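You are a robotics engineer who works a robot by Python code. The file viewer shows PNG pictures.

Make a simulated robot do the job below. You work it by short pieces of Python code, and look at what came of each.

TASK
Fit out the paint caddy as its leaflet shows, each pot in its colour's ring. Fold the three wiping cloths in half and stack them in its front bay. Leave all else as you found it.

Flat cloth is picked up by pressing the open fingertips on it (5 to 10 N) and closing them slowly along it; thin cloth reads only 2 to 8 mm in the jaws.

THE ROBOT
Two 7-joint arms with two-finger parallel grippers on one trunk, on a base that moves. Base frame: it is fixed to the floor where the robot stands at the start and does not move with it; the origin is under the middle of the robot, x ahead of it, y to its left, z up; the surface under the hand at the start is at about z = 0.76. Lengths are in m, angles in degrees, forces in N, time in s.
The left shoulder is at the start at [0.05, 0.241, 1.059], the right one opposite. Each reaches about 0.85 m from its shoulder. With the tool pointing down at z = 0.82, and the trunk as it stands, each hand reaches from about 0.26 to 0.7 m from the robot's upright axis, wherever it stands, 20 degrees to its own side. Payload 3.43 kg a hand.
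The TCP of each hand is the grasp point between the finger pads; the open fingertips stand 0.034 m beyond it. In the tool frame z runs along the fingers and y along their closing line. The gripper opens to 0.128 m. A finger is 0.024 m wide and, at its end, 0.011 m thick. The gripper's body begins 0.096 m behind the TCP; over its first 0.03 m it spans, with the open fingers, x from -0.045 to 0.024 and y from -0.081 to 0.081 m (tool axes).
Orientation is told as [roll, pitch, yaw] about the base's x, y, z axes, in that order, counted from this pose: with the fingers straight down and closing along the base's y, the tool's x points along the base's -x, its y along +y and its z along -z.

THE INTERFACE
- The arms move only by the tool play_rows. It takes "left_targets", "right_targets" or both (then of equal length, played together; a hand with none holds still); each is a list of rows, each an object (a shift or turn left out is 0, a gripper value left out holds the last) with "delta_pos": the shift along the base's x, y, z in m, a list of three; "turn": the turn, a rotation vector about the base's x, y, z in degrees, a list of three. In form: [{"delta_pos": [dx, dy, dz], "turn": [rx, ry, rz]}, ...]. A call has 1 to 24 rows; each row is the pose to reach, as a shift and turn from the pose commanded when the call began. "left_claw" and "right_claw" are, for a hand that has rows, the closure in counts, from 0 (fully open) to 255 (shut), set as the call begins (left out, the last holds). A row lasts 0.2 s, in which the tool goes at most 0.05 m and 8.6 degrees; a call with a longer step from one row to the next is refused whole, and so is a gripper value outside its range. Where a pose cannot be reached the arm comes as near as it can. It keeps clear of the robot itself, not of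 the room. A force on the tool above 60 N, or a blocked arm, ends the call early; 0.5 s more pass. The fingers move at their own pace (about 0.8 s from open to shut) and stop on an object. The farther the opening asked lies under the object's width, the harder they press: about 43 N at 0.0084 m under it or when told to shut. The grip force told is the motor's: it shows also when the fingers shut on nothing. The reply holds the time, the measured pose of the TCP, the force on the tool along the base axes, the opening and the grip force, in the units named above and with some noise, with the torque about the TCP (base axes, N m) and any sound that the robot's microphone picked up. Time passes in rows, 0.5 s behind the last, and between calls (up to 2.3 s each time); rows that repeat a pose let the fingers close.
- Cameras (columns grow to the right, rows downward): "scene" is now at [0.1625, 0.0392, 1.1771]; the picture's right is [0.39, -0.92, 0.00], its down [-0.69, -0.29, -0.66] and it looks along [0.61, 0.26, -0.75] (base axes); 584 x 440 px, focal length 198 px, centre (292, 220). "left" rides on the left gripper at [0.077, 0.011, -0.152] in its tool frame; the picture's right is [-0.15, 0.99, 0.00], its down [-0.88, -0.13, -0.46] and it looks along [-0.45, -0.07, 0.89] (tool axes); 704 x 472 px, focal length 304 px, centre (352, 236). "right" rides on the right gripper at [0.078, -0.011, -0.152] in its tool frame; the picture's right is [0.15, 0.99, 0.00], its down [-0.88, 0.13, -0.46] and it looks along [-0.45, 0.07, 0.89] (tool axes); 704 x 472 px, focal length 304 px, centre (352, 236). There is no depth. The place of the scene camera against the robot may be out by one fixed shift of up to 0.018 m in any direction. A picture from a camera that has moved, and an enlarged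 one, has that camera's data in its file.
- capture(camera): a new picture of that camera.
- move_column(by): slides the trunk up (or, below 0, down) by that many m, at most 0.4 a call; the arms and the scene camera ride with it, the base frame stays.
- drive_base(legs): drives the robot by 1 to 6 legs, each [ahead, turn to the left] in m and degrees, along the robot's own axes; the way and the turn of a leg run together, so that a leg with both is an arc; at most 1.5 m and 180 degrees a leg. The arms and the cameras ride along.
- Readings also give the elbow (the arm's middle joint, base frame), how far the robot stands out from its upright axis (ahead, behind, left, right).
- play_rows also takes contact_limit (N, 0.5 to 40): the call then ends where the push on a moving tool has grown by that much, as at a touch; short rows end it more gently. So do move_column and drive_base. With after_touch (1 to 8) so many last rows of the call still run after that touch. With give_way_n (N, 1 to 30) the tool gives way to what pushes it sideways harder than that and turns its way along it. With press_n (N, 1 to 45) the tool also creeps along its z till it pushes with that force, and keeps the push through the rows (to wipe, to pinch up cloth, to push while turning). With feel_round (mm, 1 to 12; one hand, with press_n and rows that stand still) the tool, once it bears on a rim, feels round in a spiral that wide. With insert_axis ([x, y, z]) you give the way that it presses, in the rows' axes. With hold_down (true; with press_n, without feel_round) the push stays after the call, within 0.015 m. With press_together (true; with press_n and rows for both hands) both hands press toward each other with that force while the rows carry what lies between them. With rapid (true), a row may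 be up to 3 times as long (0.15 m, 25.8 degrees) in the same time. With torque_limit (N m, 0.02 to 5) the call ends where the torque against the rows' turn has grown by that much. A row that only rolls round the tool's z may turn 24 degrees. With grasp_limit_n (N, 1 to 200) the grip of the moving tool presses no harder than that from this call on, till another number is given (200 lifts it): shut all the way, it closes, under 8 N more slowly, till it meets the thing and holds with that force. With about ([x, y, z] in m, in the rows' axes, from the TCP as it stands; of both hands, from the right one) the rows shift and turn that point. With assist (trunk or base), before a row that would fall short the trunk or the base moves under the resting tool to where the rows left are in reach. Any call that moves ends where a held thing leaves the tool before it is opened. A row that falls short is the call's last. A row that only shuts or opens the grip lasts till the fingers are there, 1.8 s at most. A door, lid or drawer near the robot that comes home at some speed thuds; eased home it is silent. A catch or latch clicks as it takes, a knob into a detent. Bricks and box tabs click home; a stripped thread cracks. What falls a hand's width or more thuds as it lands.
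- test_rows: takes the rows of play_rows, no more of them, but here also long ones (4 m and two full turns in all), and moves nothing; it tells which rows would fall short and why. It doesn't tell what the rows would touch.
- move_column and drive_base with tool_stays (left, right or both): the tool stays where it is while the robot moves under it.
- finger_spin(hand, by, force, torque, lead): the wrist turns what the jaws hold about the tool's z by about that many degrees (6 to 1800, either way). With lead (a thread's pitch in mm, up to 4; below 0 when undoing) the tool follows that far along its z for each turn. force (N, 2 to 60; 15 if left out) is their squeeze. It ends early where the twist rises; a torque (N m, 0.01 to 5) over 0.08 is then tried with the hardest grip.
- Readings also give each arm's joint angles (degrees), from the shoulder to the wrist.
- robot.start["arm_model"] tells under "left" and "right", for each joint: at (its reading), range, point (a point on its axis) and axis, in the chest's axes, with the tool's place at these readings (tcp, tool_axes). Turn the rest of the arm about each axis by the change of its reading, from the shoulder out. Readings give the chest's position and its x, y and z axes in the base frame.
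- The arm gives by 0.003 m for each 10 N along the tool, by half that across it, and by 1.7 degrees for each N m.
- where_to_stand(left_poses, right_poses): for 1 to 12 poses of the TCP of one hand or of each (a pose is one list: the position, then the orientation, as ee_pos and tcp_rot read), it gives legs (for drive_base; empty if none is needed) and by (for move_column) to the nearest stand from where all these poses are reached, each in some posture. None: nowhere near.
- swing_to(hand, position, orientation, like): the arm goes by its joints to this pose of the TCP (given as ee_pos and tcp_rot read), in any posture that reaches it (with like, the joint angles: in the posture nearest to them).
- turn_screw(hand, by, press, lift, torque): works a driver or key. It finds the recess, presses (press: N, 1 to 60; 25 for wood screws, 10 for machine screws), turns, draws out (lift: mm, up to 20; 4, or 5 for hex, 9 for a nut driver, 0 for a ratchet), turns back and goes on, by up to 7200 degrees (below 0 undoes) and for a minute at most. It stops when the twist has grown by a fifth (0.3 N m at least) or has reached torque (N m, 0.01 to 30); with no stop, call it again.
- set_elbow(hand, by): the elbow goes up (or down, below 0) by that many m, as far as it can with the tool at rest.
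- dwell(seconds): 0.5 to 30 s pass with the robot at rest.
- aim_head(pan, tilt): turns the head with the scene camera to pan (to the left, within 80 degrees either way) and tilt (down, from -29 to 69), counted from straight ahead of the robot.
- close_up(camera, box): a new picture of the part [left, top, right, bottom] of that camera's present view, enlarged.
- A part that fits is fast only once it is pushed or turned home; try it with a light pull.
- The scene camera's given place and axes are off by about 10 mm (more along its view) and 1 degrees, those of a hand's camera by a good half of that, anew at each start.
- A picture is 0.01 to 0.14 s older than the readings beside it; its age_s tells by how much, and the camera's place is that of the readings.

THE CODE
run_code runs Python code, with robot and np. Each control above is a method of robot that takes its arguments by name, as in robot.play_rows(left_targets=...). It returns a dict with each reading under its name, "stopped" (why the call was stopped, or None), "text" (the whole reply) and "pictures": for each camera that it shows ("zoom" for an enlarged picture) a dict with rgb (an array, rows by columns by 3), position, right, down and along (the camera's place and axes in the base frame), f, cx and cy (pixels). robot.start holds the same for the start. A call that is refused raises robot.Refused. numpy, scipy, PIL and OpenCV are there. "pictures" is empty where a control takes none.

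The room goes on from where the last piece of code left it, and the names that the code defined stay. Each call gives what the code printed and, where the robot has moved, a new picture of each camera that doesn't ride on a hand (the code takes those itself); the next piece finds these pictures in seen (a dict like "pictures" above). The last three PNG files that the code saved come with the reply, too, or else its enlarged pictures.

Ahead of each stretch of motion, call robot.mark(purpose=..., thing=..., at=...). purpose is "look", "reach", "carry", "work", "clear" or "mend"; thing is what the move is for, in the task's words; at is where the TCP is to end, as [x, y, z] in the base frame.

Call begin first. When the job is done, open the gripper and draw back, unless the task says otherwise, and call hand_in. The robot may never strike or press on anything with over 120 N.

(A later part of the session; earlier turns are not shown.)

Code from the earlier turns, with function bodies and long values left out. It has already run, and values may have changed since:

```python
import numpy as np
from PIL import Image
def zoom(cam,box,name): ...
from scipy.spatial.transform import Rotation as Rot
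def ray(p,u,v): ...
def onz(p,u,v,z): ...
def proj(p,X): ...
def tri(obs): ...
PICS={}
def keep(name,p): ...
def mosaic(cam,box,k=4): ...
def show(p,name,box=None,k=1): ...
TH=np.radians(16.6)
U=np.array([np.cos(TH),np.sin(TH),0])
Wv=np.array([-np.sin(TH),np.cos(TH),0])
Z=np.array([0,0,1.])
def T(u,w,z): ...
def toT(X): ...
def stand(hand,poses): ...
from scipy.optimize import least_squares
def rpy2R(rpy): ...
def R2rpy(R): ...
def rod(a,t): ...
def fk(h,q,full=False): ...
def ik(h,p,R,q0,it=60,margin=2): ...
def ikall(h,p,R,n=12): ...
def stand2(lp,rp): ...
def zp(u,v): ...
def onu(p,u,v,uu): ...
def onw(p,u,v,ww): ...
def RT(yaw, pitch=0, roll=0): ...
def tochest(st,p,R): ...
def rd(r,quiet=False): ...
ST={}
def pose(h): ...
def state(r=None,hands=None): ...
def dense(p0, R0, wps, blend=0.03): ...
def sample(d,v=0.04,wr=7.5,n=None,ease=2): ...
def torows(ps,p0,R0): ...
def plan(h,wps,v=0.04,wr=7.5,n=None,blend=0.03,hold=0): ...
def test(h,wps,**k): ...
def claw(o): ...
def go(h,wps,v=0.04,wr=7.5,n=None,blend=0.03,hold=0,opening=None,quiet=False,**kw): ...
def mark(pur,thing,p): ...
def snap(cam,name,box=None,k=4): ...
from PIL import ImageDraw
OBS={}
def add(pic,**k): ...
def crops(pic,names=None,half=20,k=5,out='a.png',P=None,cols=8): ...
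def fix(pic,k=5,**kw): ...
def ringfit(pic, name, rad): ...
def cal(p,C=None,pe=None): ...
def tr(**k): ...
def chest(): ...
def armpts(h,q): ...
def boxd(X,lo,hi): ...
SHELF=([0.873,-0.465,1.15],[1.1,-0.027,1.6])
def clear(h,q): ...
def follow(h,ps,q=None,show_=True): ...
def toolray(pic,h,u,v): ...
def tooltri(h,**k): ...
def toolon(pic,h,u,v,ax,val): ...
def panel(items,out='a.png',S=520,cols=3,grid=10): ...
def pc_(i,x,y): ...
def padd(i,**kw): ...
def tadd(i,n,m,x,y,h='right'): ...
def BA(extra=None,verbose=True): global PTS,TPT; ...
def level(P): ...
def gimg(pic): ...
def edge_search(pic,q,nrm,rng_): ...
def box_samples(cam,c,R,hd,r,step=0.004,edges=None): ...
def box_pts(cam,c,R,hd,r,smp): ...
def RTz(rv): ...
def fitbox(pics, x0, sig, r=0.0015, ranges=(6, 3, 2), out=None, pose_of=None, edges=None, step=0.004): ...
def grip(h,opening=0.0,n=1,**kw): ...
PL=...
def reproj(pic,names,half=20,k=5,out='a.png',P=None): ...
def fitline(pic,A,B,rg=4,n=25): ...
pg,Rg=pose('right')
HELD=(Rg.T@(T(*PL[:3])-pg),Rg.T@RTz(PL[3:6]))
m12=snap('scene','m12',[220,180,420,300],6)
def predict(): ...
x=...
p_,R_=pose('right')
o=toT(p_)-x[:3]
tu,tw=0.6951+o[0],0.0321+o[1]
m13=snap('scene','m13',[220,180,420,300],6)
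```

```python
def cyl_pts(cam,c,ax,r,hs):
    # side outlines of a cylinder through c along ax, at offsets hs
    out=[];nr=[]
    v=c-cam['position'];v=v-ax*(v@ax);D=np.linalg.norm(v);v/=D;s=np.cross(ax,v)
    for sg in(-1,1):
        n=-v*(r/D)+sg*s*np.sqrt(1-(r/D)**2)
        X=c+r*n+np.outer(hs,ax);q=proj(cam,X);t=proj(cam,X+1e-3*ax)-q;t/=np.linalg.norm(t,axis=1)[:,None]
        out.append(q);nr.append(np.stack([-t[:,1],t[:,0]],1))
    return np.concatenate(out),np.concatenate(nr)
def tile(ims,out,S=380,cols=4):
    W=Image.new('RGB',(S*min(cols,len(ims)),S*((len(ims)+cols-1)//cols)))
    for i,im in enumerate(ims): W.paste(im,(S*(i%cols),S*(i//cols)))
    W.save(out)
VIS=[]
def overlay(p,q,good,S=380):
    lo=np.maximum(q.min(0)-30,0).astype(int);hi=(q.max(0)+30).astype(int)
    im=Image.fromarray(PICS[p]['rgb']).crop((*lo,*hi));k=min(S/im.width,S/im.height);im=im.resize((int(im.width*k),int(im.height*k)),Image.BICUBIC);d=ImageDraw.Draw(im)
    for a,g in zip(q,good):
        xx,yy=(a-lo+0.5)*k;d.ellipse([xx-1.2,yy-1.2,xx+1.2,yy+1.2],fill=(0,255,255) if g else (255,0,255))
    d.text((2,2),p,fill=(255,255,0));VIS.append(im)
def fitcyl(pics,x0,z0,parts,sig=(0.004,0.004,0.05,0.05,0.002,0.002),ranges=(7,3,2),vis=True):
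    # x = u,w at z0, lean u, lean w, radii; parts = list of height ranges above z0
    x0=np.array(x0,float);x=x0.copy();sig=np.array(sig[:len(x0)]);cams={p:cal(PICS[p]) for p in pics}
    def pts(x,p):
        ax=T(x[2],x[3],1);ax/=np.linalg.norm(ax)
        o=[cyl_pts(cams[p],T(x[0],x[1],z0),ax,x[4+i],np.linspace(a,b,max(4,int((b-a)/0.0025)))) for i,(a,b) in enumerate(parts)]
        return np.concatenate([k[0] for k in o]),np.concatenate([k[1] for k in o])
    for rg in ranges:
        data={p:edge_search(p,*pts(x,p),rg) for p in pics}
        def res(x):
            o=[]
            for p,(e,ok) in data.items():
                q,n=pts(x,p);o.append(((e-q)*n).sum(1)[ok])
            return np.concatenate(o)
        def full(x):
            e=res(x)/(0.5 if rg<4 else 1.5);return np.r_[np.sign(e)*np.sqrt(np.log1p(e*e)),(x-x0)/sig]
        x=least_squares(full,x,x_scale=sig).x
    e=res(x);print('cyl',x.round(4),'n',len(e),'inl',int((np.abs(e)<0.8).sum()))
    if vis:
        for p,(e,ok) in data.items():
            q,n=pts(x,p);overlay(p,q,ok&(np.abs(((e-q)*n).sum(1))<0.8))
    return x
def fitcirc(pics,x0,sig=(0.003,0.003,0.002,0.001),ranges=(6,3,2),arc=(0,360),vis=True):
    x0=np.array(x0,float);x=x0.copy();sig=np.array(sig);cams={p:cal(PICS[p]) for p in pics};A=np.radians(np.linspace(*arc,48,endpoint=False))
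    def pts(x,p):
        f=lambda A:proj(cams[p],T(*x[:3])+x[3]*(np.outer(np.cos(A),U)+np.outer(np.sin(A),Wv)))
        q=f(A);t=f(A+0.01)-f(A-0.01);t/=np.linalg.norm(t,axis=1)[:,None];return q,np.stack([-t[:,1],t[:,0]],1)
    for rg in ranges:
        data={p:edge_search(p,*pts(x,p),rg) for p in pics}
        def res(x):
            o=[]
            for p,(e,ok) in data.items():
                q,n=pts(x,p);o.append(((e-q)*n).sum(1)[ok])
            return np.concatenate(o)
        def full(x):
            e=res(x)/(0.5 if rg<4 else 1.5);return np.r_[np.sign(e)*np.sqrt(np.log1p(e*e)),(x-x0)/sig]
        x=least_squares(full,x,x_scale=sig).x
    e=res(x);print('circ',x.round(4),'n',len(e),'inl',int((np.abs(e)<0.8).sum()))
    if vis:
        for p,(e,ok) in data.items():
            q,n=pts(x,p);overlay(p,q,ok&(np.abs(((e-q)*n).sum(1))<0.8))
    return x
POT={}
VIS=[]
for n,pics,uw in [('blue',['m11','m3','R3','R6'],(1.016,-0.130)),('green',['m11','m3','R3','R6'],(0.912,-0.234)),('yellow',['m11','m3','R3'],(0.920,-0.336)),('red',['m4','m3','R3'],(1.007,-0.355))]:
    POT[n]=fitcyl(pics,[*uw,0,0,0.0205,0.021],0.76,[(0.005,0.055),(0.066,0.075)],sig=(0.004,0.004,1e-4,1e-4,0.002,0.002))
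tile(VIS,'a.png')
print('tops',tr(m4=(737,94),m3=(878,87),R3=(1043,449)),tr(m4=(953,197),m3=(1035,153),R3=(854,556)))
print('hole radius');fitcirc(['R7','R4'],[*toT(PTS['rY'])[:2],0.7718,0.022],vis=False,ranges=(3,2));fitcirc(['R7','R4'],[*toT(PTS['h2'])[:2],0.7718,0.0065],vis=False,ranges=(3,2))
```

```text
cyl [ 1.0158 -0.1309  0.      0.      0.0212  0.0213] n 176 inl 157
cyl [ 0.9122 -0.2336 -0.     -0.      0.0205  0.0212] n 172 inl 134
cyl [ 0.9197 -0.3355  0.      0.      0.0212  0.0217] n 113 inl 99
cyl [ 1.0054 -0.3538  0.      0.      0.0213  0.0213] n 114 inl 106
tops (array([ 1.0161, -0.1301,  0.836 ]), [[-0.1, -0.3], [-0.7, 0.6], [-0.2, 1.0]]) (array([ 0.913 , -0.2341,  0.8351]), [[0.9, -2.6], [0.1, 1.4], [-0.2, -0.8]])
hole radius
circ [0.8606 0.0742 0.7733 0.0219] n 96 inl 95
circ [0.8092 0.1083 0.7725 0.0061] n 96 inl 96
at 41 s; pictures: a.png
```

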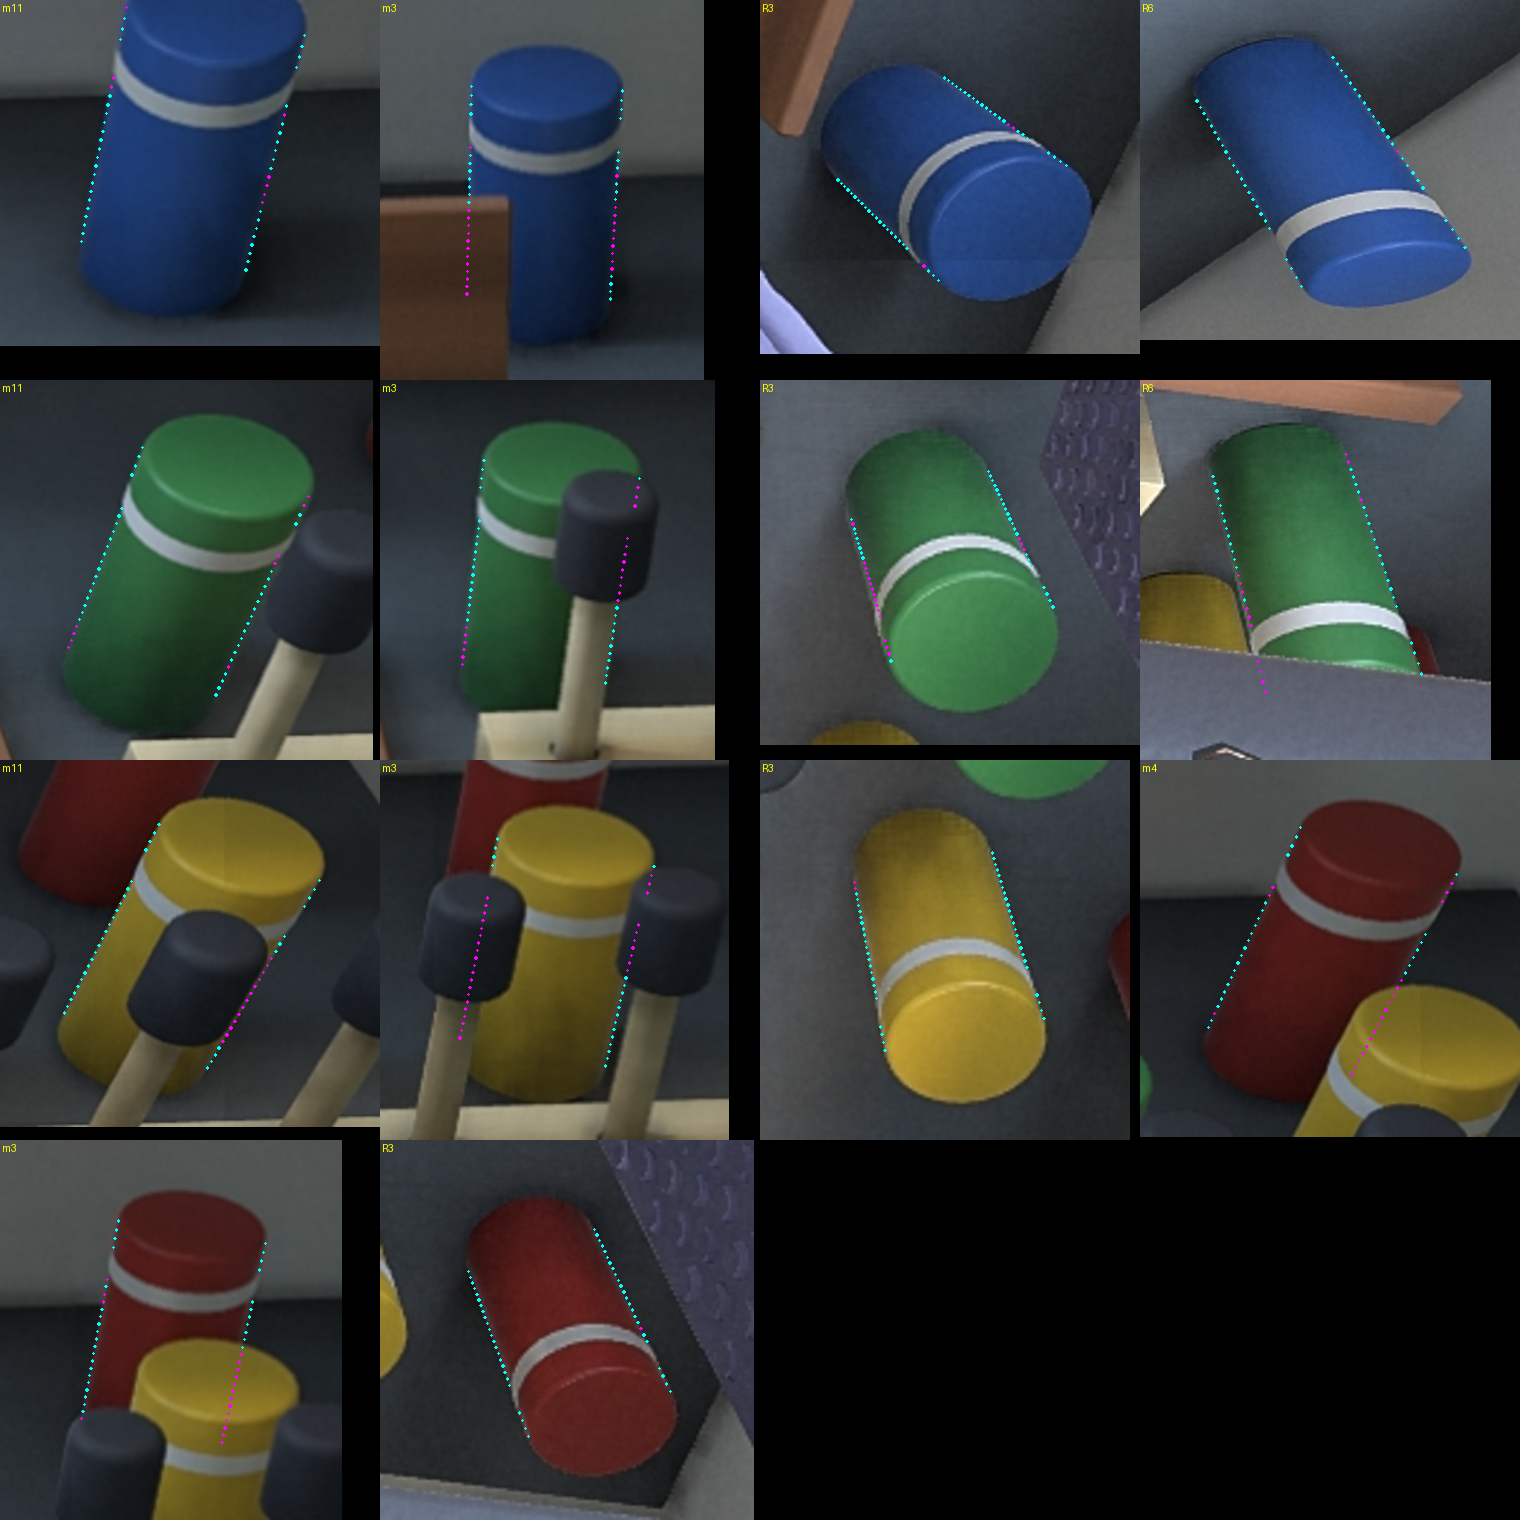

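```python
def boxpts(lo,hi,s=0.006):
    ax=[np.linspace(a,b,max(2,int(np.ceil((b-a)/s))+1)) for a,b in zip(lo,hi)]
    G=np.stack(np.meshgrid(*ax,indexing='ij'),-1).reshape(-1,3)
    return G[(np.isclose(G,lo)|np.isclose(G,hi)).any(1)]
def grip_pts(o,h='right'):
    parts={}
    f=[]
    for s in(-1,1):
        for lo,hi in [([-0.012,o/2,-0.013],[0.012,o/2+0.011,0.034]),([-0.013,o/2,-0.096],[0.013,o/2+0.017,-0.013])]:
            f.append(boxpts(lo,hi,0.004)*[1,s,1])
    parts['finger']=np.concatenate(f)
    parts['body']=np.r_[boxpts([-0.024,-0.07,-0.15],[0.024,0.07,-0.096],0.008),boxpts([-0.047,-0.03,-0.165],[-0.024,0.03,-0.115],0.008),boxpts([-0.038,-0.038,-0.2],[0.038,0.038,-0.15],0.01)]
    yc=-0.011 if h=='right' else 0.011
    parts['cam']=boxpts([0.062,yc-0.024,-0.195],[0.108,yc+0.024,-0.148],0.008)
    return parts
OB={'shelf':SHELF,'sill':([1.033,0.004,0.955],[1.2,1.2,0.995]),'wall':([1.093,-1,0],[1.3,1.5,2]),
 'lpost':([0.609,0.189,0.76],[0.654,0.207,0.91]),'rpost':([0.606,-0.142,0.76],[0.651,-0.1237,0.91]),
 'rear':([0.748,-0.134,0.76],[0.759,0.198,0.82]),'lwall':([0.457,0.189,0.76],[0.759,0.199,0.82]),'rwall':([0.456,-0.134,0.76],[0.757,-0.1235,0.82]),'front':([0.456,-0.131,0.76],[0.467,0.199,0.82]),
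 'div':([0.625,-0.123,0.768],[0.635,0.188,0.84]),'plate':([0.642,-0.123,0.793],[0.748,0.187,0.806]),'knob':([0.659,0.010,0.8],[0.674,0.054,0.83]),
 'holder':([0.93,-0.02,0.76],[0.97,0.101,0.79]),'stand':([0.817,-0.404,0.76],[0.856,-0.204,0.795]),'bar':([0.60,-0.19,0.76],[0.95,-0.16,0.778])}
CY={n:(POT[n][0],POT[n][1],0.0213,0.76,0.836) for n in POT}
for i,w in enumerate([-0.226,-0.278,-0.330,-0.382]): CY['d%d'%(i+1)]=(0.837,w,0.012,0.76,0.876)
def dists(X,skip=()):
    X=toT(X);o={}
    for n,(lo,hi) in OB.items():
        if n not in skip: o[n]=np.linalg.norm(np.maximum(np.maximum(np.array(lo)-X,X-np.array(hi)),0),axis=-1).min()
    for n,(u,w,r_,z0,z1) in CY.items():
        if n not in skip: o[n]=np.hypot(np.maximum(np.hypot(X[:,0]-u,X[:,1]-w)-r_,0),np.maximum(np.maximum(z0-X[:,2],X[:,2]-z1),0)).min()
    return o
def check(h,ps,o,held=None,skip=(),q=None,lim=0.025,p0=None):
    G=grip_pts(o,h)
    if held is not None: G['held']=held
    q=np.array(ST[h+'_joint angles']) if q is None else q;pc,Rc=chest();W={};qs=[]
    for i,(p,R) in enumerate(ps):
        q,e=ik(h,Rc.T@(p-pc),Rc.T@R,q);qs.append(q)
        if e>1e-3: print('  short at',i,round(e,4),q.round())
        pts,_,_=armpts(h,q);t=np.linspace(0,1,30)[:,None]
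        D={('arm',n):d-0.048 for n,d in dists(np.r_[pts[3]+(pts[5]-pts[3])*t,pts[1]+(pts[3]-pts[1])*t],skip).items()}
        for k,X in G.items(): D.update({(k,n):d for n,d in dists(p+X@R.T,skip).items()})
        for k,d in D.items():
            if d<W.get(k,(lim,))[0]: W[k]=(d,i)
    qs=np.array(qs)
    print(len(ps),'rows; end q',q.round(),'j7',qs[:,6].min().round(),qs[:,6].max().round(),'near:',{f'{a}-{b}':(round(float(d),3),i) for (a,b),(d,i) in W.items()})
    return q
def path(p0,R0,wps,v=0.04,wr=7.5,blend=0.03): return sample(dense(p0,R0,wps,blend),v,wr)
def cylpts(r_,z0,z1):
    A=np.linspace(0,2*np.pi,24,endpoint=False);return np.array([[r_*np.cos(a),r_*np.sin(a),z] for a in A for z in np.linspace(z0,z1,8)])
def potpose(u,w,zb,yaw,tilt=25):
    R=RT(yaw,tilt);return T(u,w,zb+0.062)-0.018*R[:,2],R
pB,RB=potpose(*POT['blue'][:2],0.76,-12)
hb=RB@np.array([-1.,0,0]);hb[2]=0;hb/=np.linalg.norm(hb)
p_,R_=pose('right')
wB=[(p_+[0,0,0.045],R_,0.015),(T(0.80,-0.04,0.90),RT(-45,18),0.06),(pB-hb*0.085+Z*0.012,RB,0.04),(pB,RB)]
q=check('right',plan('right',wB),0.028,skip=('blue','knob'));q=check('right',plan('right',wB)[4:],0.07,skip=('knob',))
```

```text
15 rows; end q [  84.   74. -104.   73. -109.   56. -119.] j7 -119.0 7.0 near: {'finger-div': (0.006, 0)}
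11 rows; end q [  84.   74. -105.   73. -109.   56. -119.] j7 -119.0 -29.0 near: {'finger-blue': (0.014, 10)}
at 41 s; pictures: none, as the robot has not moved
```

```python
def release(h,opening,ps_after,thing,hold=3,**kw):
    p0,R0=pose(h);mark('clear',thing,ps_after[-1][0])
    r=rd(robot.play_rows(**{h+'_targets':torows([(p0,R0)]*hold+ps_after,p0,R0),h+'_claw':claw(opening)},**kw),quiet=True)
    if r.get('stopped'): state(r)
    return r
def run(h,ps,opening=None,quiet=False,**kw):
    p0,R0=pose(h)
    if opening is not None: kw[h+'_claw']=claw(opening)
    while ps:
        part,ps=ps[:24],ps[24:]
        r=rd(robot.play_rows(**{h+'_targets':torows(part,p0,R0)},**kw),quiet=True)
        if r.get('stopped'): break
        p0,R0=part[-1]
    if not quiet or r.get('stopped'): state(r)
    return r
p_,R_=pose('right')
r=release('right',0.028,path(p_,R_,[(p_+[0,0,0.05],R_)],v=0.03),'ring plate')
mark('reach','blue pot',pB)
r=go('right',wB[1:],opening=0.07)
print(toT(ST['right_elbow']))
R9=snap('right','R9',[0,0,704,400],2)
m14=snap('scene','m14',[220,140,420,300],6)
show(R9,'a.png');show(m14,'b.png')
VIS=[]
x=fitcyl(['R9'],POT['blue'],0.76,[(0.005,0.055),(0.066,0.073)],sig=(0.002,0.002,1e-4,1e-4,1e-4,1e-4))
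x=fitcirc(['R9'],[*POT['blue'][:2],0.8355,0.0205],sig=(0.002,0.002,0.001,0.0005))
tile(VIS,'c.png')
```

```text
right T [ 1.0086 -0.1301  0.8383] rpyT [ -0.3 -24.8 -12. ] F [ 1. -1.  1.] M [0.2  0.11 0.13] open 0.0697 grip 0.0 q [  83.   74. -104.   72. -108.   56. -119.]
  >> right joints allow a turn about the tool's z of: [290.0, -50.0]
[ 0.6771 -0.2665  1.153 ]
cyl [ 1.0154 -0.1301 -0.     -0.      0.0211  0.0214] n 47 inl 40
circ [ 1.017  -0.1304  0.836   0.0207] n 37 inl 30
at 47 s; pictures: scene, a.png, b.png, c.png
```

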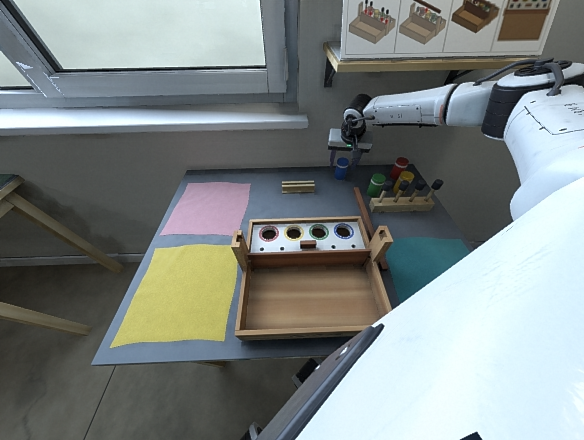

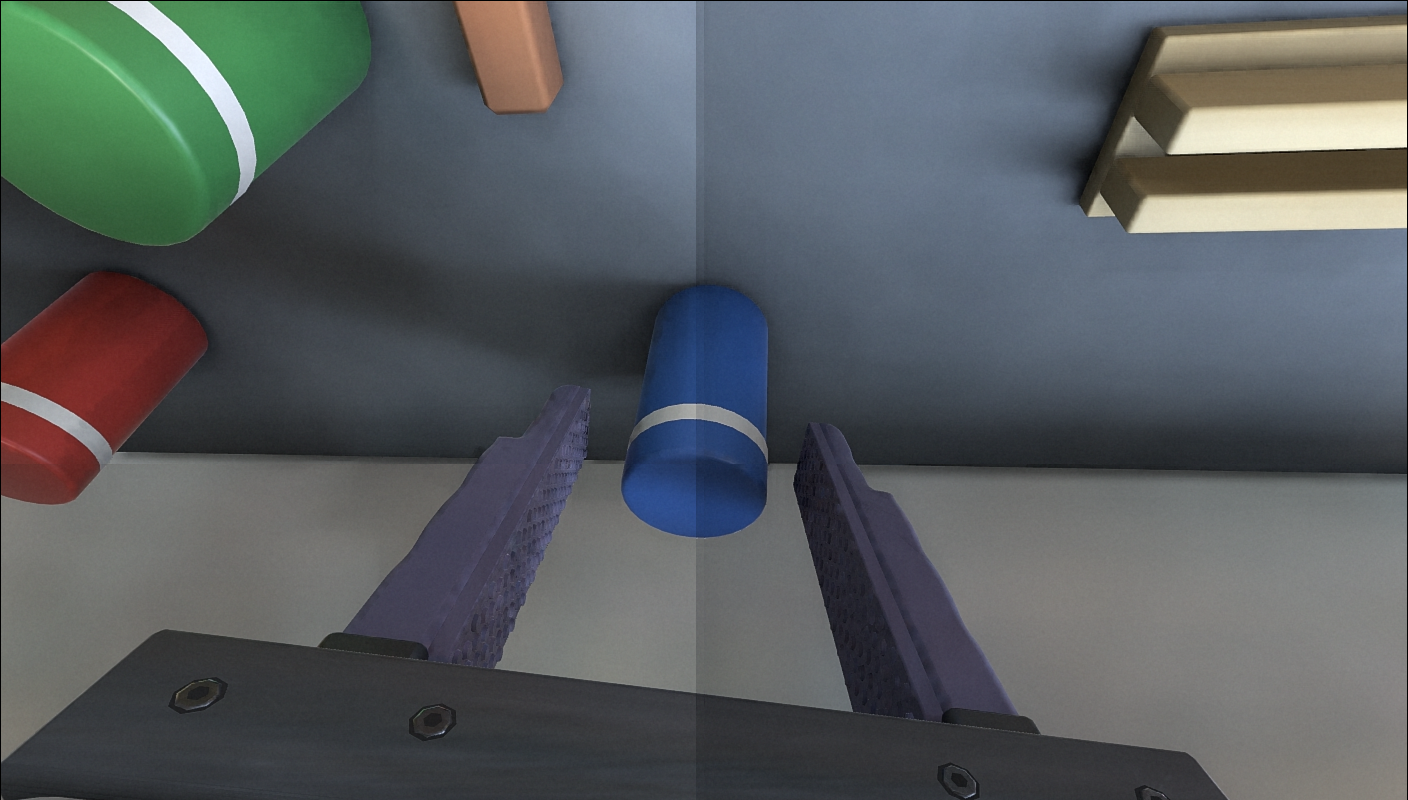

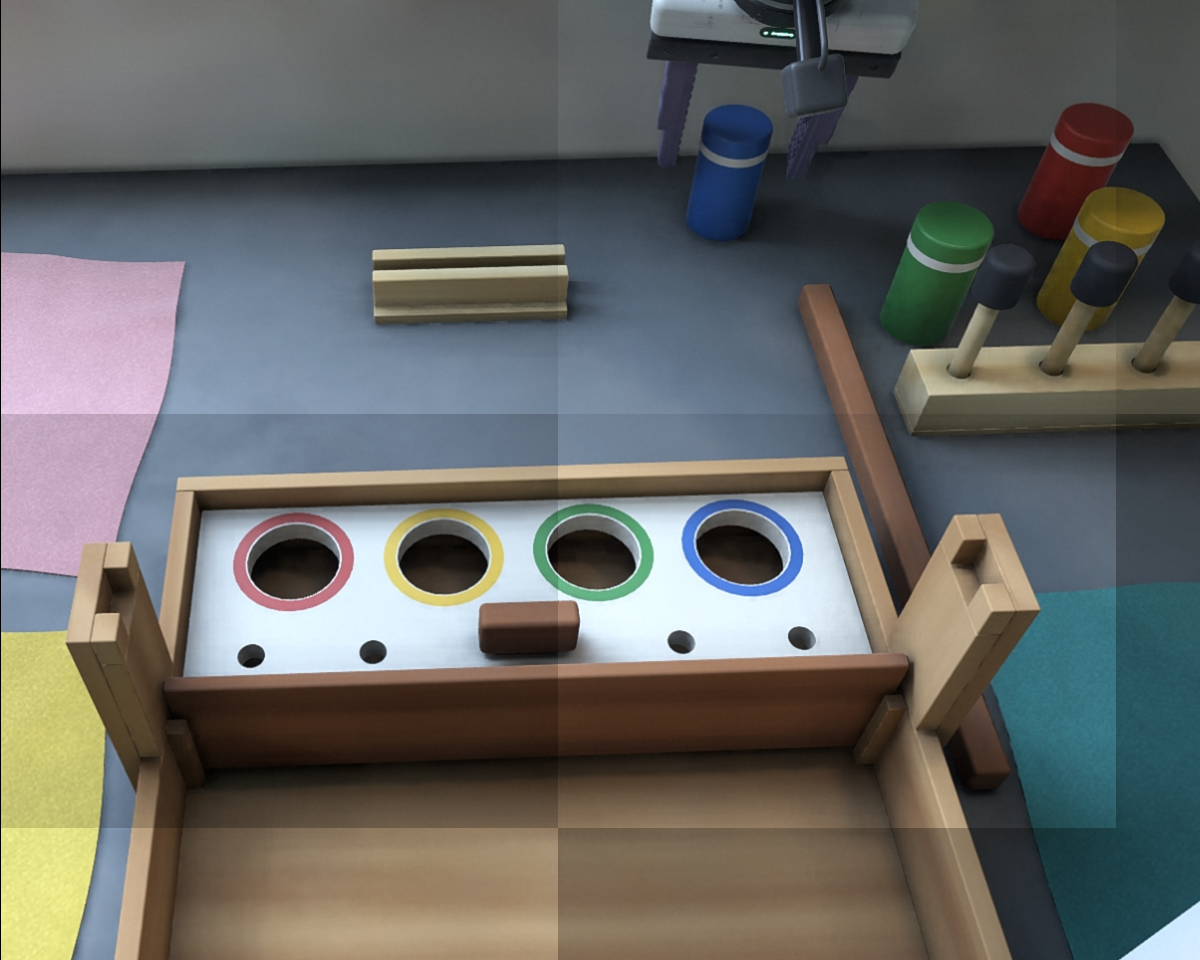

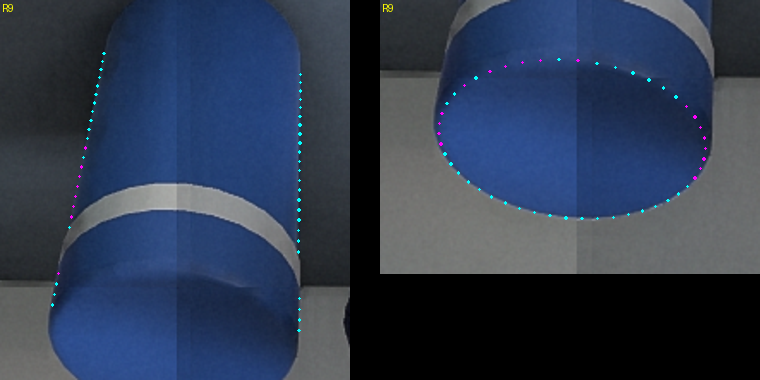

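```python
VIS=[];RING={};HOLE={}
sh=np.array([0.6955,0.032])-PL[:2]
for n,k_ in dict(red='rR',yellow='rY',green='rG',blue='rB').items():
    RING[n]=fitcirc(['m14'],[*(toT(PTS[k_])[:2]+sh),0.8052,0.029],sig=(0.002,0.002,1e-5,0.0005),ranges=(3,2))[:2]
for i in range(1,5):
    HOLE[i]=fitcirc(['m14'],[*(toT(PTS['h%d'%i])[:2]+sh),0.8052,0.0061],sig=(0.002,0.002,1e-5,0.0005),ranges=(3,2))[:2]
print('expected',[ (toT(PTS[k_])[:2]+sh).round(4) for k_ in ['rR','rY','rG','rB','h1','h2','h3','h4']])
b1=fitcirc(['R9','m14'],[1.0158,-0.1305,0.8225,0.0213],sig=(0.001,0.001,0.002,0.0003),arc=(115,235),ranges=(5,2))
b2=fitcirc(['R9','m14'],[1.0158,-0.1305,0.8165,0.0213],sig=(0.001,0.001,0.002,0.0003),arc=(115,235),ranges=(5,2))
tile(VIS,'a.png')
r=grip('right',0.0,grasp_limit_n=25)
```

```text
circ [0.7164 0.1402 0.8052 0.0289] n 48 inl 48
circ [0.7158 0.068  0.8052 0.0289] n 48 inl 48
circ [ 0.7153 -0.0042  0.8052  0.0289] n 48 inl 48
circ [ 0.7147 -0.0765  0.8052  0.0289] n 48 inl 48
circ [0.6642 0.1577 0.8052 0.006 ] n 48 inl 48
circ [0.6637 0.1025 0.8052 0.006 ] n 48 inl 48
circ [ 0.6626 -0.0378  0.8052  0.006 ] n 48 inl 48
circ [ 0.6621 -0.0929  0.8052  0.0061] n 48 inl 48
expected [array([0.7165, 0.14  ]), array([0.716 , 0.0678]), array([ 0.7155, -0.0043]), array([ 0.715 , -0.0764]), array([0.6644, 0.1573]), array([0.6642, 0.1023]), array([ 0.6632, -0.0379]), array([ 0.6628, -0.093 ])]
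circ [ 1.0133 -0.1298  0.827   0.0211] n 71 inl 71
circ [ 1.0132 -0.1298  0.8211  0.0213] n 96 inl 96
right T [ 1.0086 -0.1296  0.8383] rpyT [ -0.2 -24.8 -11.9] F [ 2.1 -0.3  0.5] M [ 0.2   0.38 -0.01] open 0.042 grip 25.1 q [  83.   74. -104.   73. -109.   56. -119.]
  >> right joints allow a turn about the tool's z of: [290.0, -50.0]
at 48 s; pictures: scene, a.png
```

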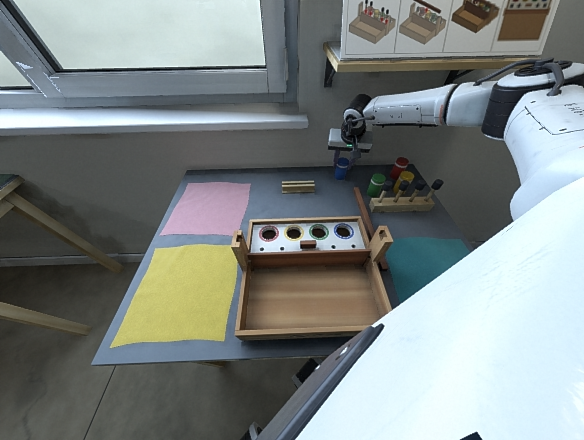

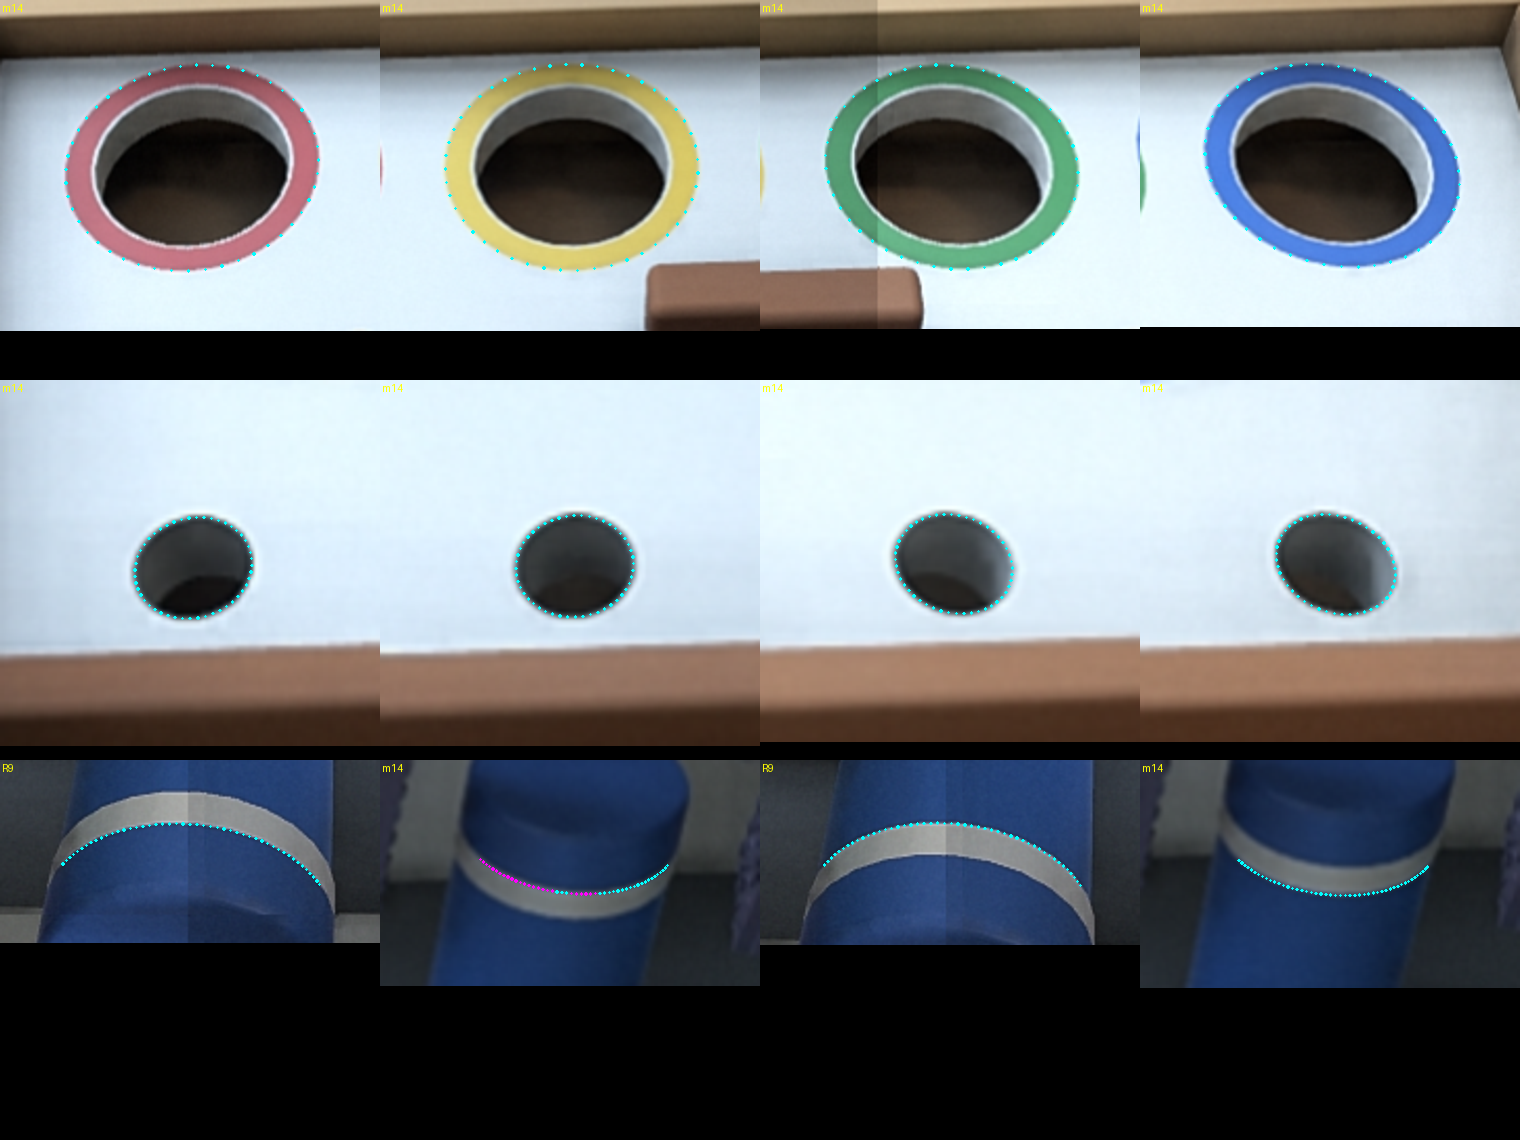

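```python
VIS=[]
for zz in (0.8245,0.8186):
    fitcirc(['R3','R6'],[1.0158,-0.1305,zz,0.0213],sig=(0.0003,0.0003,0.002,0.0002),arc=(90,200),ranges=(3,2))
    fitcirc(['R9','m14'],[1.0158,-0.1305,zz,0.0213],sig=(0.00003,0.001,0.002,0.0001),arc=(115,235),ranges=(4,2))
    fitcirc(['m14'],[1.0158,-0.1305,zz,0.0213],sig=(0.00003,0.001,0.002,0.0001),arc=(115,235),ranges=(4,2),vis=False)
def hold_cyl(u,w,zb):
    global HC
    pg,Rg=pose('right');c=Rg.T@(T(u,w,zb)-pg);c[1]=0;HC=(c,Rg.T@Z)
def tcp_for(u,w,zb,yaw):
    # tool pose that puts the held cylinder upright with its foot at (u,w,zb)
    R=RT(yaw,TILT);a=R@HC[1];R=Rot.from_rotvec(np.cross(a,Z)).as_matrix()@R
    return T(u,w,zb)-R@HC[0],R
def heldpts(r_,hh):
    a=HC[1];e1=np.cross(a,[0,1,0]);e1/=np.linalg.norm(e1);e2=np.cross(a,e1)
    return HC[0]+cylpts(r_,0,hh)@np.stack([e1,e2,a])
TILT=25
hold_cyl(1.0158,-0.1305,0.76)
ub,wb=RING['blue']
wps=[(*tcp_for(1.014,-0.130,0.782,-12),0.012),(*tcp_for(0.90,-0.108,0.805,-16),0.05),(*tcp_for(0.80,-0.087,0.838,-22),0.03),(*tcp_for(ub,wb,0.838,-25),0.015),tcp_for(ub,wb,0.812,-25)]
ps=plan('right',wps,v=0.035)
del CY['blue']
q=check('right',ps,0.042,held=heldpts(0.0213,0.076))
q=check('right',[tcp_for(ub,wb,0.768,-25)],0.054,q=q)
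```

```text
circ [ 1.0155 -0.1305  0.8266  0.0214] n 93 inl 92
circ [ 1.0158 -0.1302  0.8248  0.0214] n 96 inl 55
circ [ 1.0158 -0.1307  0.8257  0.0213] n 48 inl 48
circ [ 1.0153 -0.1305  0.8206  0.0214] n 96 inl 96
circ [ 1.0158 -0.1302  0.8188  0.0215] n 96 inl 72
circ [ 1.0158 -0.1307  0.8193  0.0213] n 48 inl 48
  short at 10 0.006 [  94.   87. -108.  142. -121.   95.  -59.]
  short at 11 0.0036 [  95.   87. -112.  142. -124.   93.  -58.]
12 rows; end q [  95.   87. -112.  142. -124.   93.  -58.] j7 -119.0 -58.0 near: {'arm-shelf': (0.014, 0), 'held-rear': (0.012, 11), 'held-plate': (0.006, 11)}
1 rows; end q [  89.   85. -118.  140. -133.   87.  -53.] j7 -53.0 -53.0 near: {'finger-rear': (0.001, 0), 'finger-rwall': (0.005, 0), 'finger-plate': (0.004, 0), 'body-rpost': (0.019, 0)}
at 48 s; pictures: none, as the robot has not moved
```

```python
wps=[(*tcp_for(1.012,-0.130,0.772,-12),0.008),(*tcp_for(0.90,-0.108,0.795,-18),0.05),(*tcp_for(0.80,-0.087,0.834,-27),0.03),(*tcp_for(ub,wb,0.834,-35),0.008),tcp_for(ub,wb,0.811,-32)]
ps=plan('right',wps,v=0.033)
q=check('right',ps,0.042,held=heldpts(0.0213,0.076))
q=check('right',[tcp_for(ub,wb,0.79,-26),tcp_for(ub,wb,0.768,-18)],0.052,q=q)
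p0,R0_=pose('right');t=robot.test_rows(right_targets=torows(ps+[tcp_for(ub,wb,0.79,-26),tcp_for(ub,wb,0.768,-18)],p0,R0_));print(t['text'])
```

```text
12 rows; end q [  87.   85. -104.  141. -123.   96.  -50.] j7 -117.0 -49.0 near: {'arm-shelf': (0.02, 0), 'held-bar': (0.023, 2), 'held-rear': (0.012, 11), 'held-plate': (0.005, 11)}
2 rows; end q [  81.   88. -110.  141. -136.   84.  -60.] j7 -60.0 -54.0 near: {'finger-rear': (0.005, 1), 'finger-rwall': (0.006, 1), 'finger-rpost': (0.022, 1), 'finger-plate': (0.004, 1), 'body-rpost': (0.014, 1)}
every row is in reach
at 48 s; pictures: scene
```

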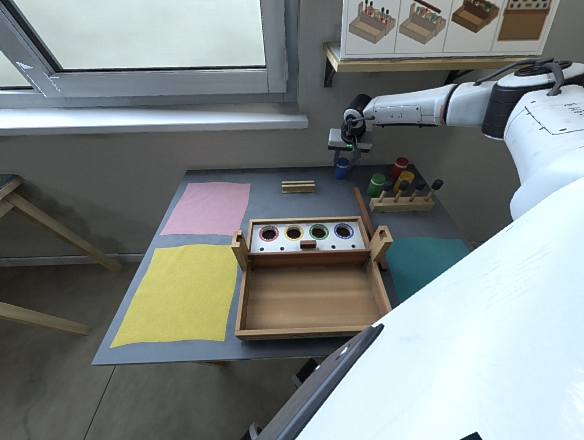

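```python
def sample2(d,v=0.042,wr=7.8,v0=0.012,v1=0.007,k0=0.6,k1=0.35):
    P=np.array([a[0] for a in d]);ds=np.linalg.norm(np.diff(P,axis=0),axis=1)
    da=np.degrees((Rot.from_matrix(np.array([a[1] for a in d[1:]]))*Rot.from_matrix(np.array([a[1] for a in d[:-1]])).inv()).magnitude())
    de=np.maximum(ds,da*v/wr);s=np.r_[0,np.cumsum(de)];sm=(s[1:]+s[:-1])/2
    vv=np.minimum(v,np.minimum(v0+k0*sm,v1+k1*(s[-1]-sm)))
    c=np.r_[0,np.cumsum(de/vv+1e-9)];n=max(1,int(np.ceil(c[-1])));out=[]
    for x in np.linspace(0,c[-1],n+1)[1:]:
        j=min(max(np.searchsorted(c,x),1),len(c)-1);t=np.clip((x-c[j-1])/(c[j]-c[j-1]),0,1)
        rv=Rot.from_matrix(d[j][1]@d[j-1][1].T).as_rotvec()
        out.append((d[j-1][0]+(d[j][0]-d[j-1][0])*t,Rot.from_rotvec(rv*t).as_matrix()@d[j-1][1]))
    return out
def plan2(h,wps,start=None,blend=0.03,**k):
    p0,R0=start or pose(h);return sample2(dense(p0,R0,wps,blend),**k)
def pot_hover_fit(tag,ring):
    global VIS
    Rn=snap('right','R'+tag,[100,0,600,400],3);mn=snap('scene','m'+tag,[220,170,420,290],6)
    p_,R_=pose('right');c=toT(p_+R_@HC[0]);a=toT(R_@HC[1]);print('predicted foot',c,'axis',a)
    VIS=[];pics=['R'+tag,'m'+tag]
    for p in pics:
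        xr=fitcirc([p],[*ring,0.8052,0.0289],sig=(0.002,0.002,1e-5,1e-5),arc=(70,290),ranges=(4,2))
        xc=fitcyl([p],[c[0],c[1],a[0],a[1],0.0213],c[2],[(0.004,0.045)],sig=(0.0005,0.002,0.005,0.01,1e-4),ranges=(4,2))
        xb=fitcirc([p],[c[0]+a[0]*0.06,c[1]+a[1]*0.06,c[2]+BZ[p[0]],0.0213],sig=(0.002,0.002,1e-5,1e-5),arc=(125,225),ranges=(4,2))
        print(p,'ring',(xr[:2]-ring).round(4),'foot-ring',(xc[:2]-xr[:2]).round(4),'band-ring',(xb[:2]-xr[:2]).round(4))
    tile(VIS,'c.png',cols=3);show(Rn,'a.png',k=0.8);show(mn,'b.png')
BZ={'R':0.0606,'m':0.060}
ps=plan2('right',wps);print(len(ps))
mark('carry','blue pot',tcp_for(ub,wb,0.768,-18)[0])
r=run('right',ps)
pot_hover_fit('15',RING['blue'])
```

```text
12
right T [ 0.7081 -0.0726  0.8888] rpyT [  0.  -24.8 -31.9] F [ 1.4 -1.8  1. ] M [0.36 0.37 0.02] open 0.042 grip 25.4 q [  82.   85.  -99.  141. -123.   96.  -50.]
  >> right joints allow a turn about the tool's z of: [220.0, -120.0]
predicted foot [ 0.7142 -0.0764  0.8105] axis [-0.0017 -0.0027  1.    ]
circ [ 0.7143 -0.0761  0.8052  0.0289] n 46 inl 46
cyl [ 0.7147 -0.0758 -0.0002 -0.007   0.0212] n 32 inl 29
circ [ 0.7127 -0.0754  0.8711  0.0213] n 17 inl 13
R15 ring [-0.0003  0.0004] foot-ring [0.0004 0.0002] band-ring [-0.0017  0.0007]
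circ [ 0.7146 -0.0765  0.8052  0.0289] n 46 inl 44
cyl [ 0.7143 -0.0758 -0.0005  0.0039  0.0213] n 16 inl 14
circ [ 0.7135 -0.0766  0.8705  0.0213] n 31 inl 24
m15 ring [-0.0001  0.    ] foot-ring [-0.0003  0.0007] band-ring [-0.0011 -0.0001]
at 51 s; pictures: scene, c.png, a.png, b.png
```

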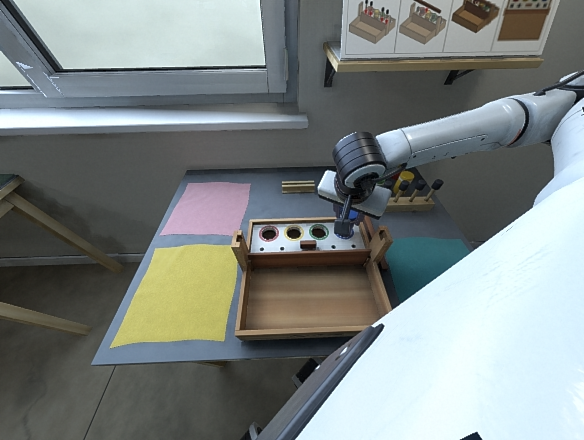

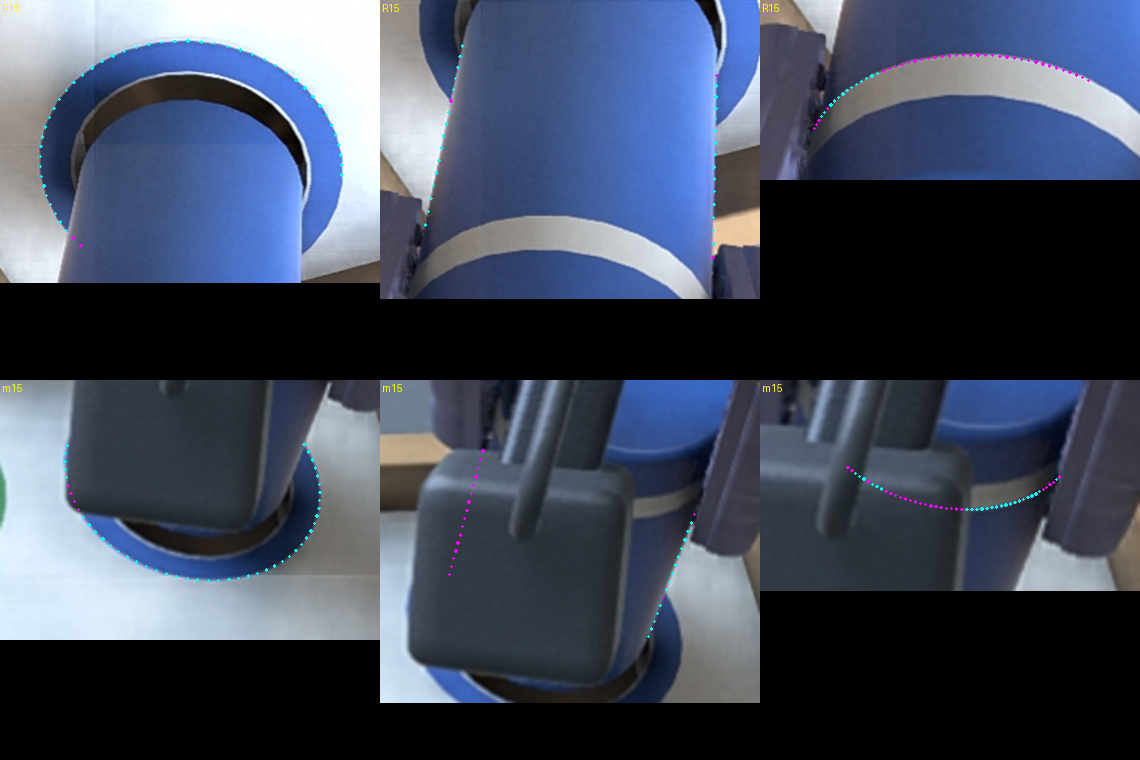

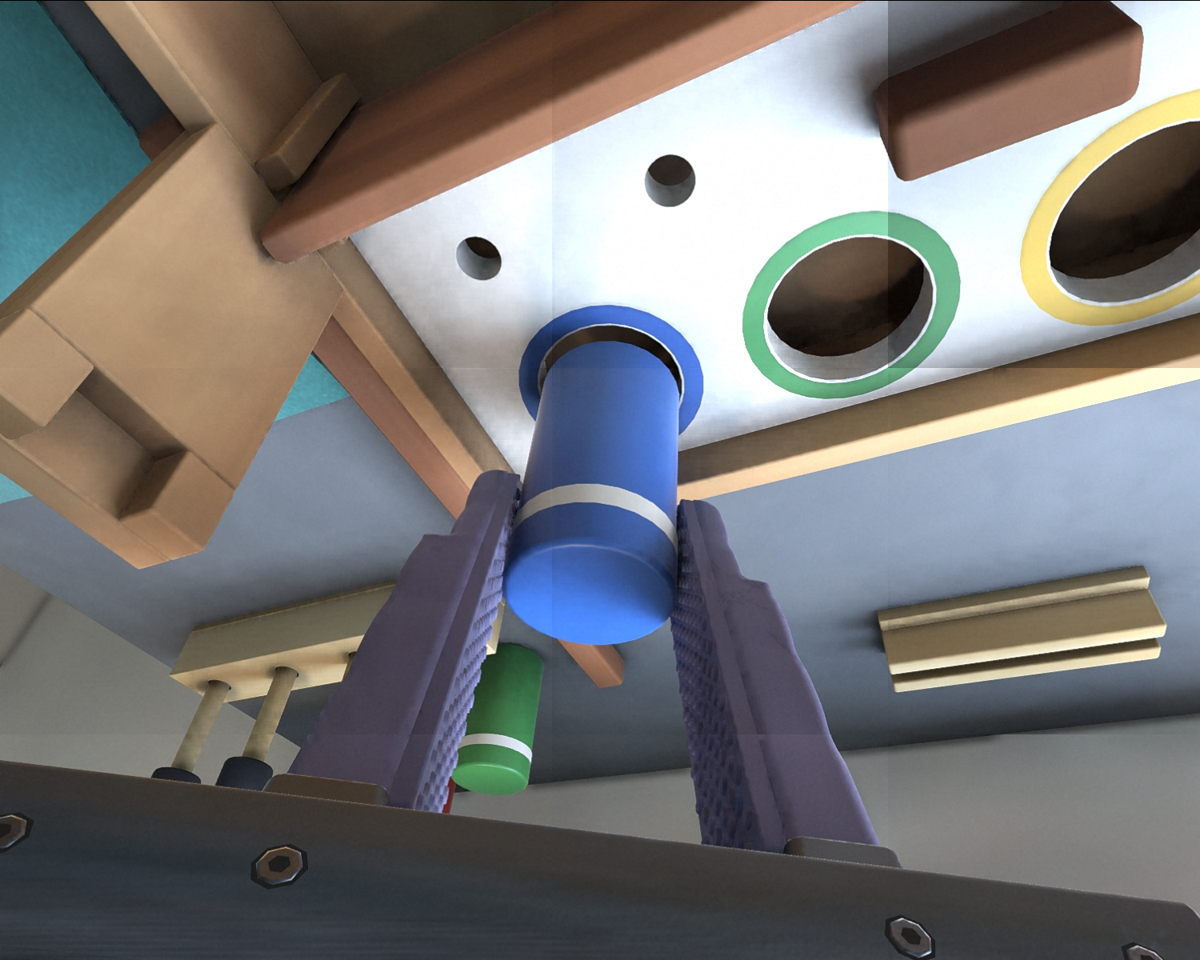

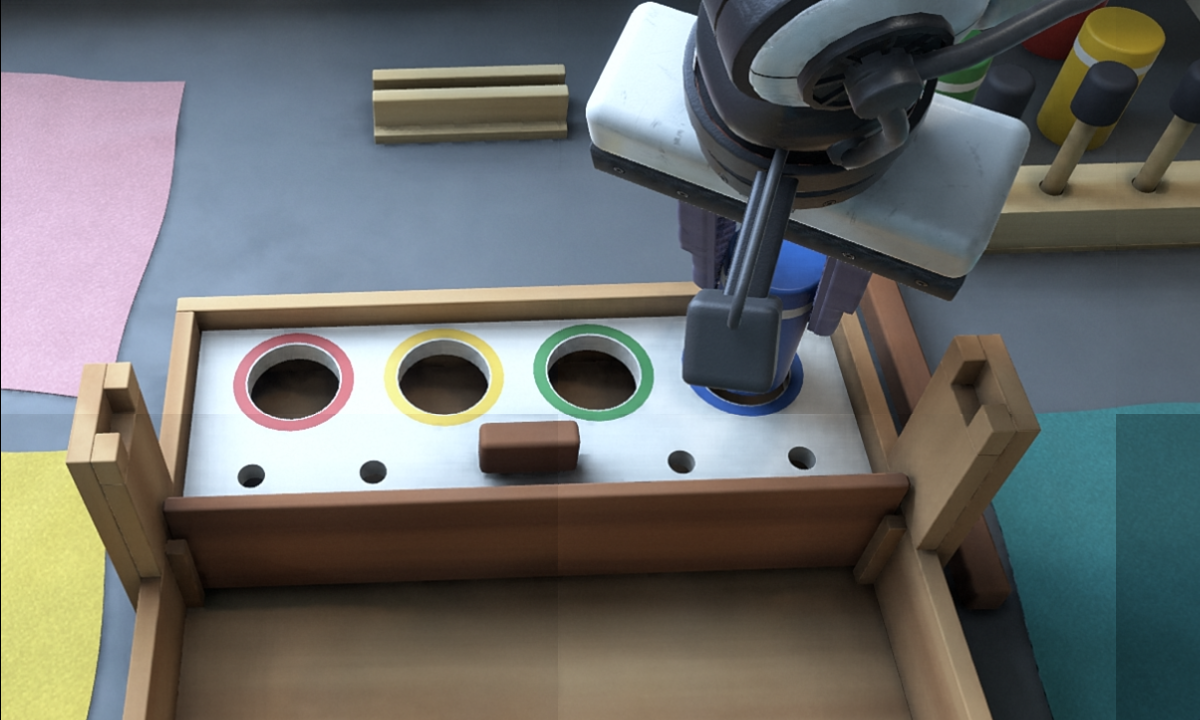

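```python
u1,w1=ub+0.0006,wb-0.0002
ps=plan2('right',[(*tcp_for(u1,w1,0.808,-32),0.001),(*tcp_for(u1,w1,0.798,-31),0.002),(*tcp_for(u1,w1,0.775,-19),0.002),tcp_for(u1,w1,0.764,-19)],v=0.006,wr=3,v0=0.003,v1=0.004)
r=run('right',ps,contact_limit=8)
p_,R_=pose('right');print('foot',toT(p_+R_@HC[0]))
Rn=snap('right','R16',[100,0,600,400],2);show(Rn,'a.png')
```

```text
STOPPED: stopped in row 9 (right hand): the force on the tool changed by as much as was asked; the commanded pose now lies on the row's line, as far along as the tool got
right T [ 0.709  -0.0741  0.8473] rpyT [ -0.3 -25.  -18.9] F [-0.4  2.2 -0.9] M [-0.32 -0.17 -0.08] open 0.042 grip 24.6 q [  75.   87. -104.  141. -136.   85.  -60.]
  >> right joints allow a turn about the tool's z of: [230.0, -110.0] | stopped in row 9 (right hand): the force on the tool changed by as much as was asked; the commanded pose now lies on the row's line, as far along as the tool got
foot [ 0.7159 -0.0769  0.769 ]
at 54 s; pictures: scene, a.png
```

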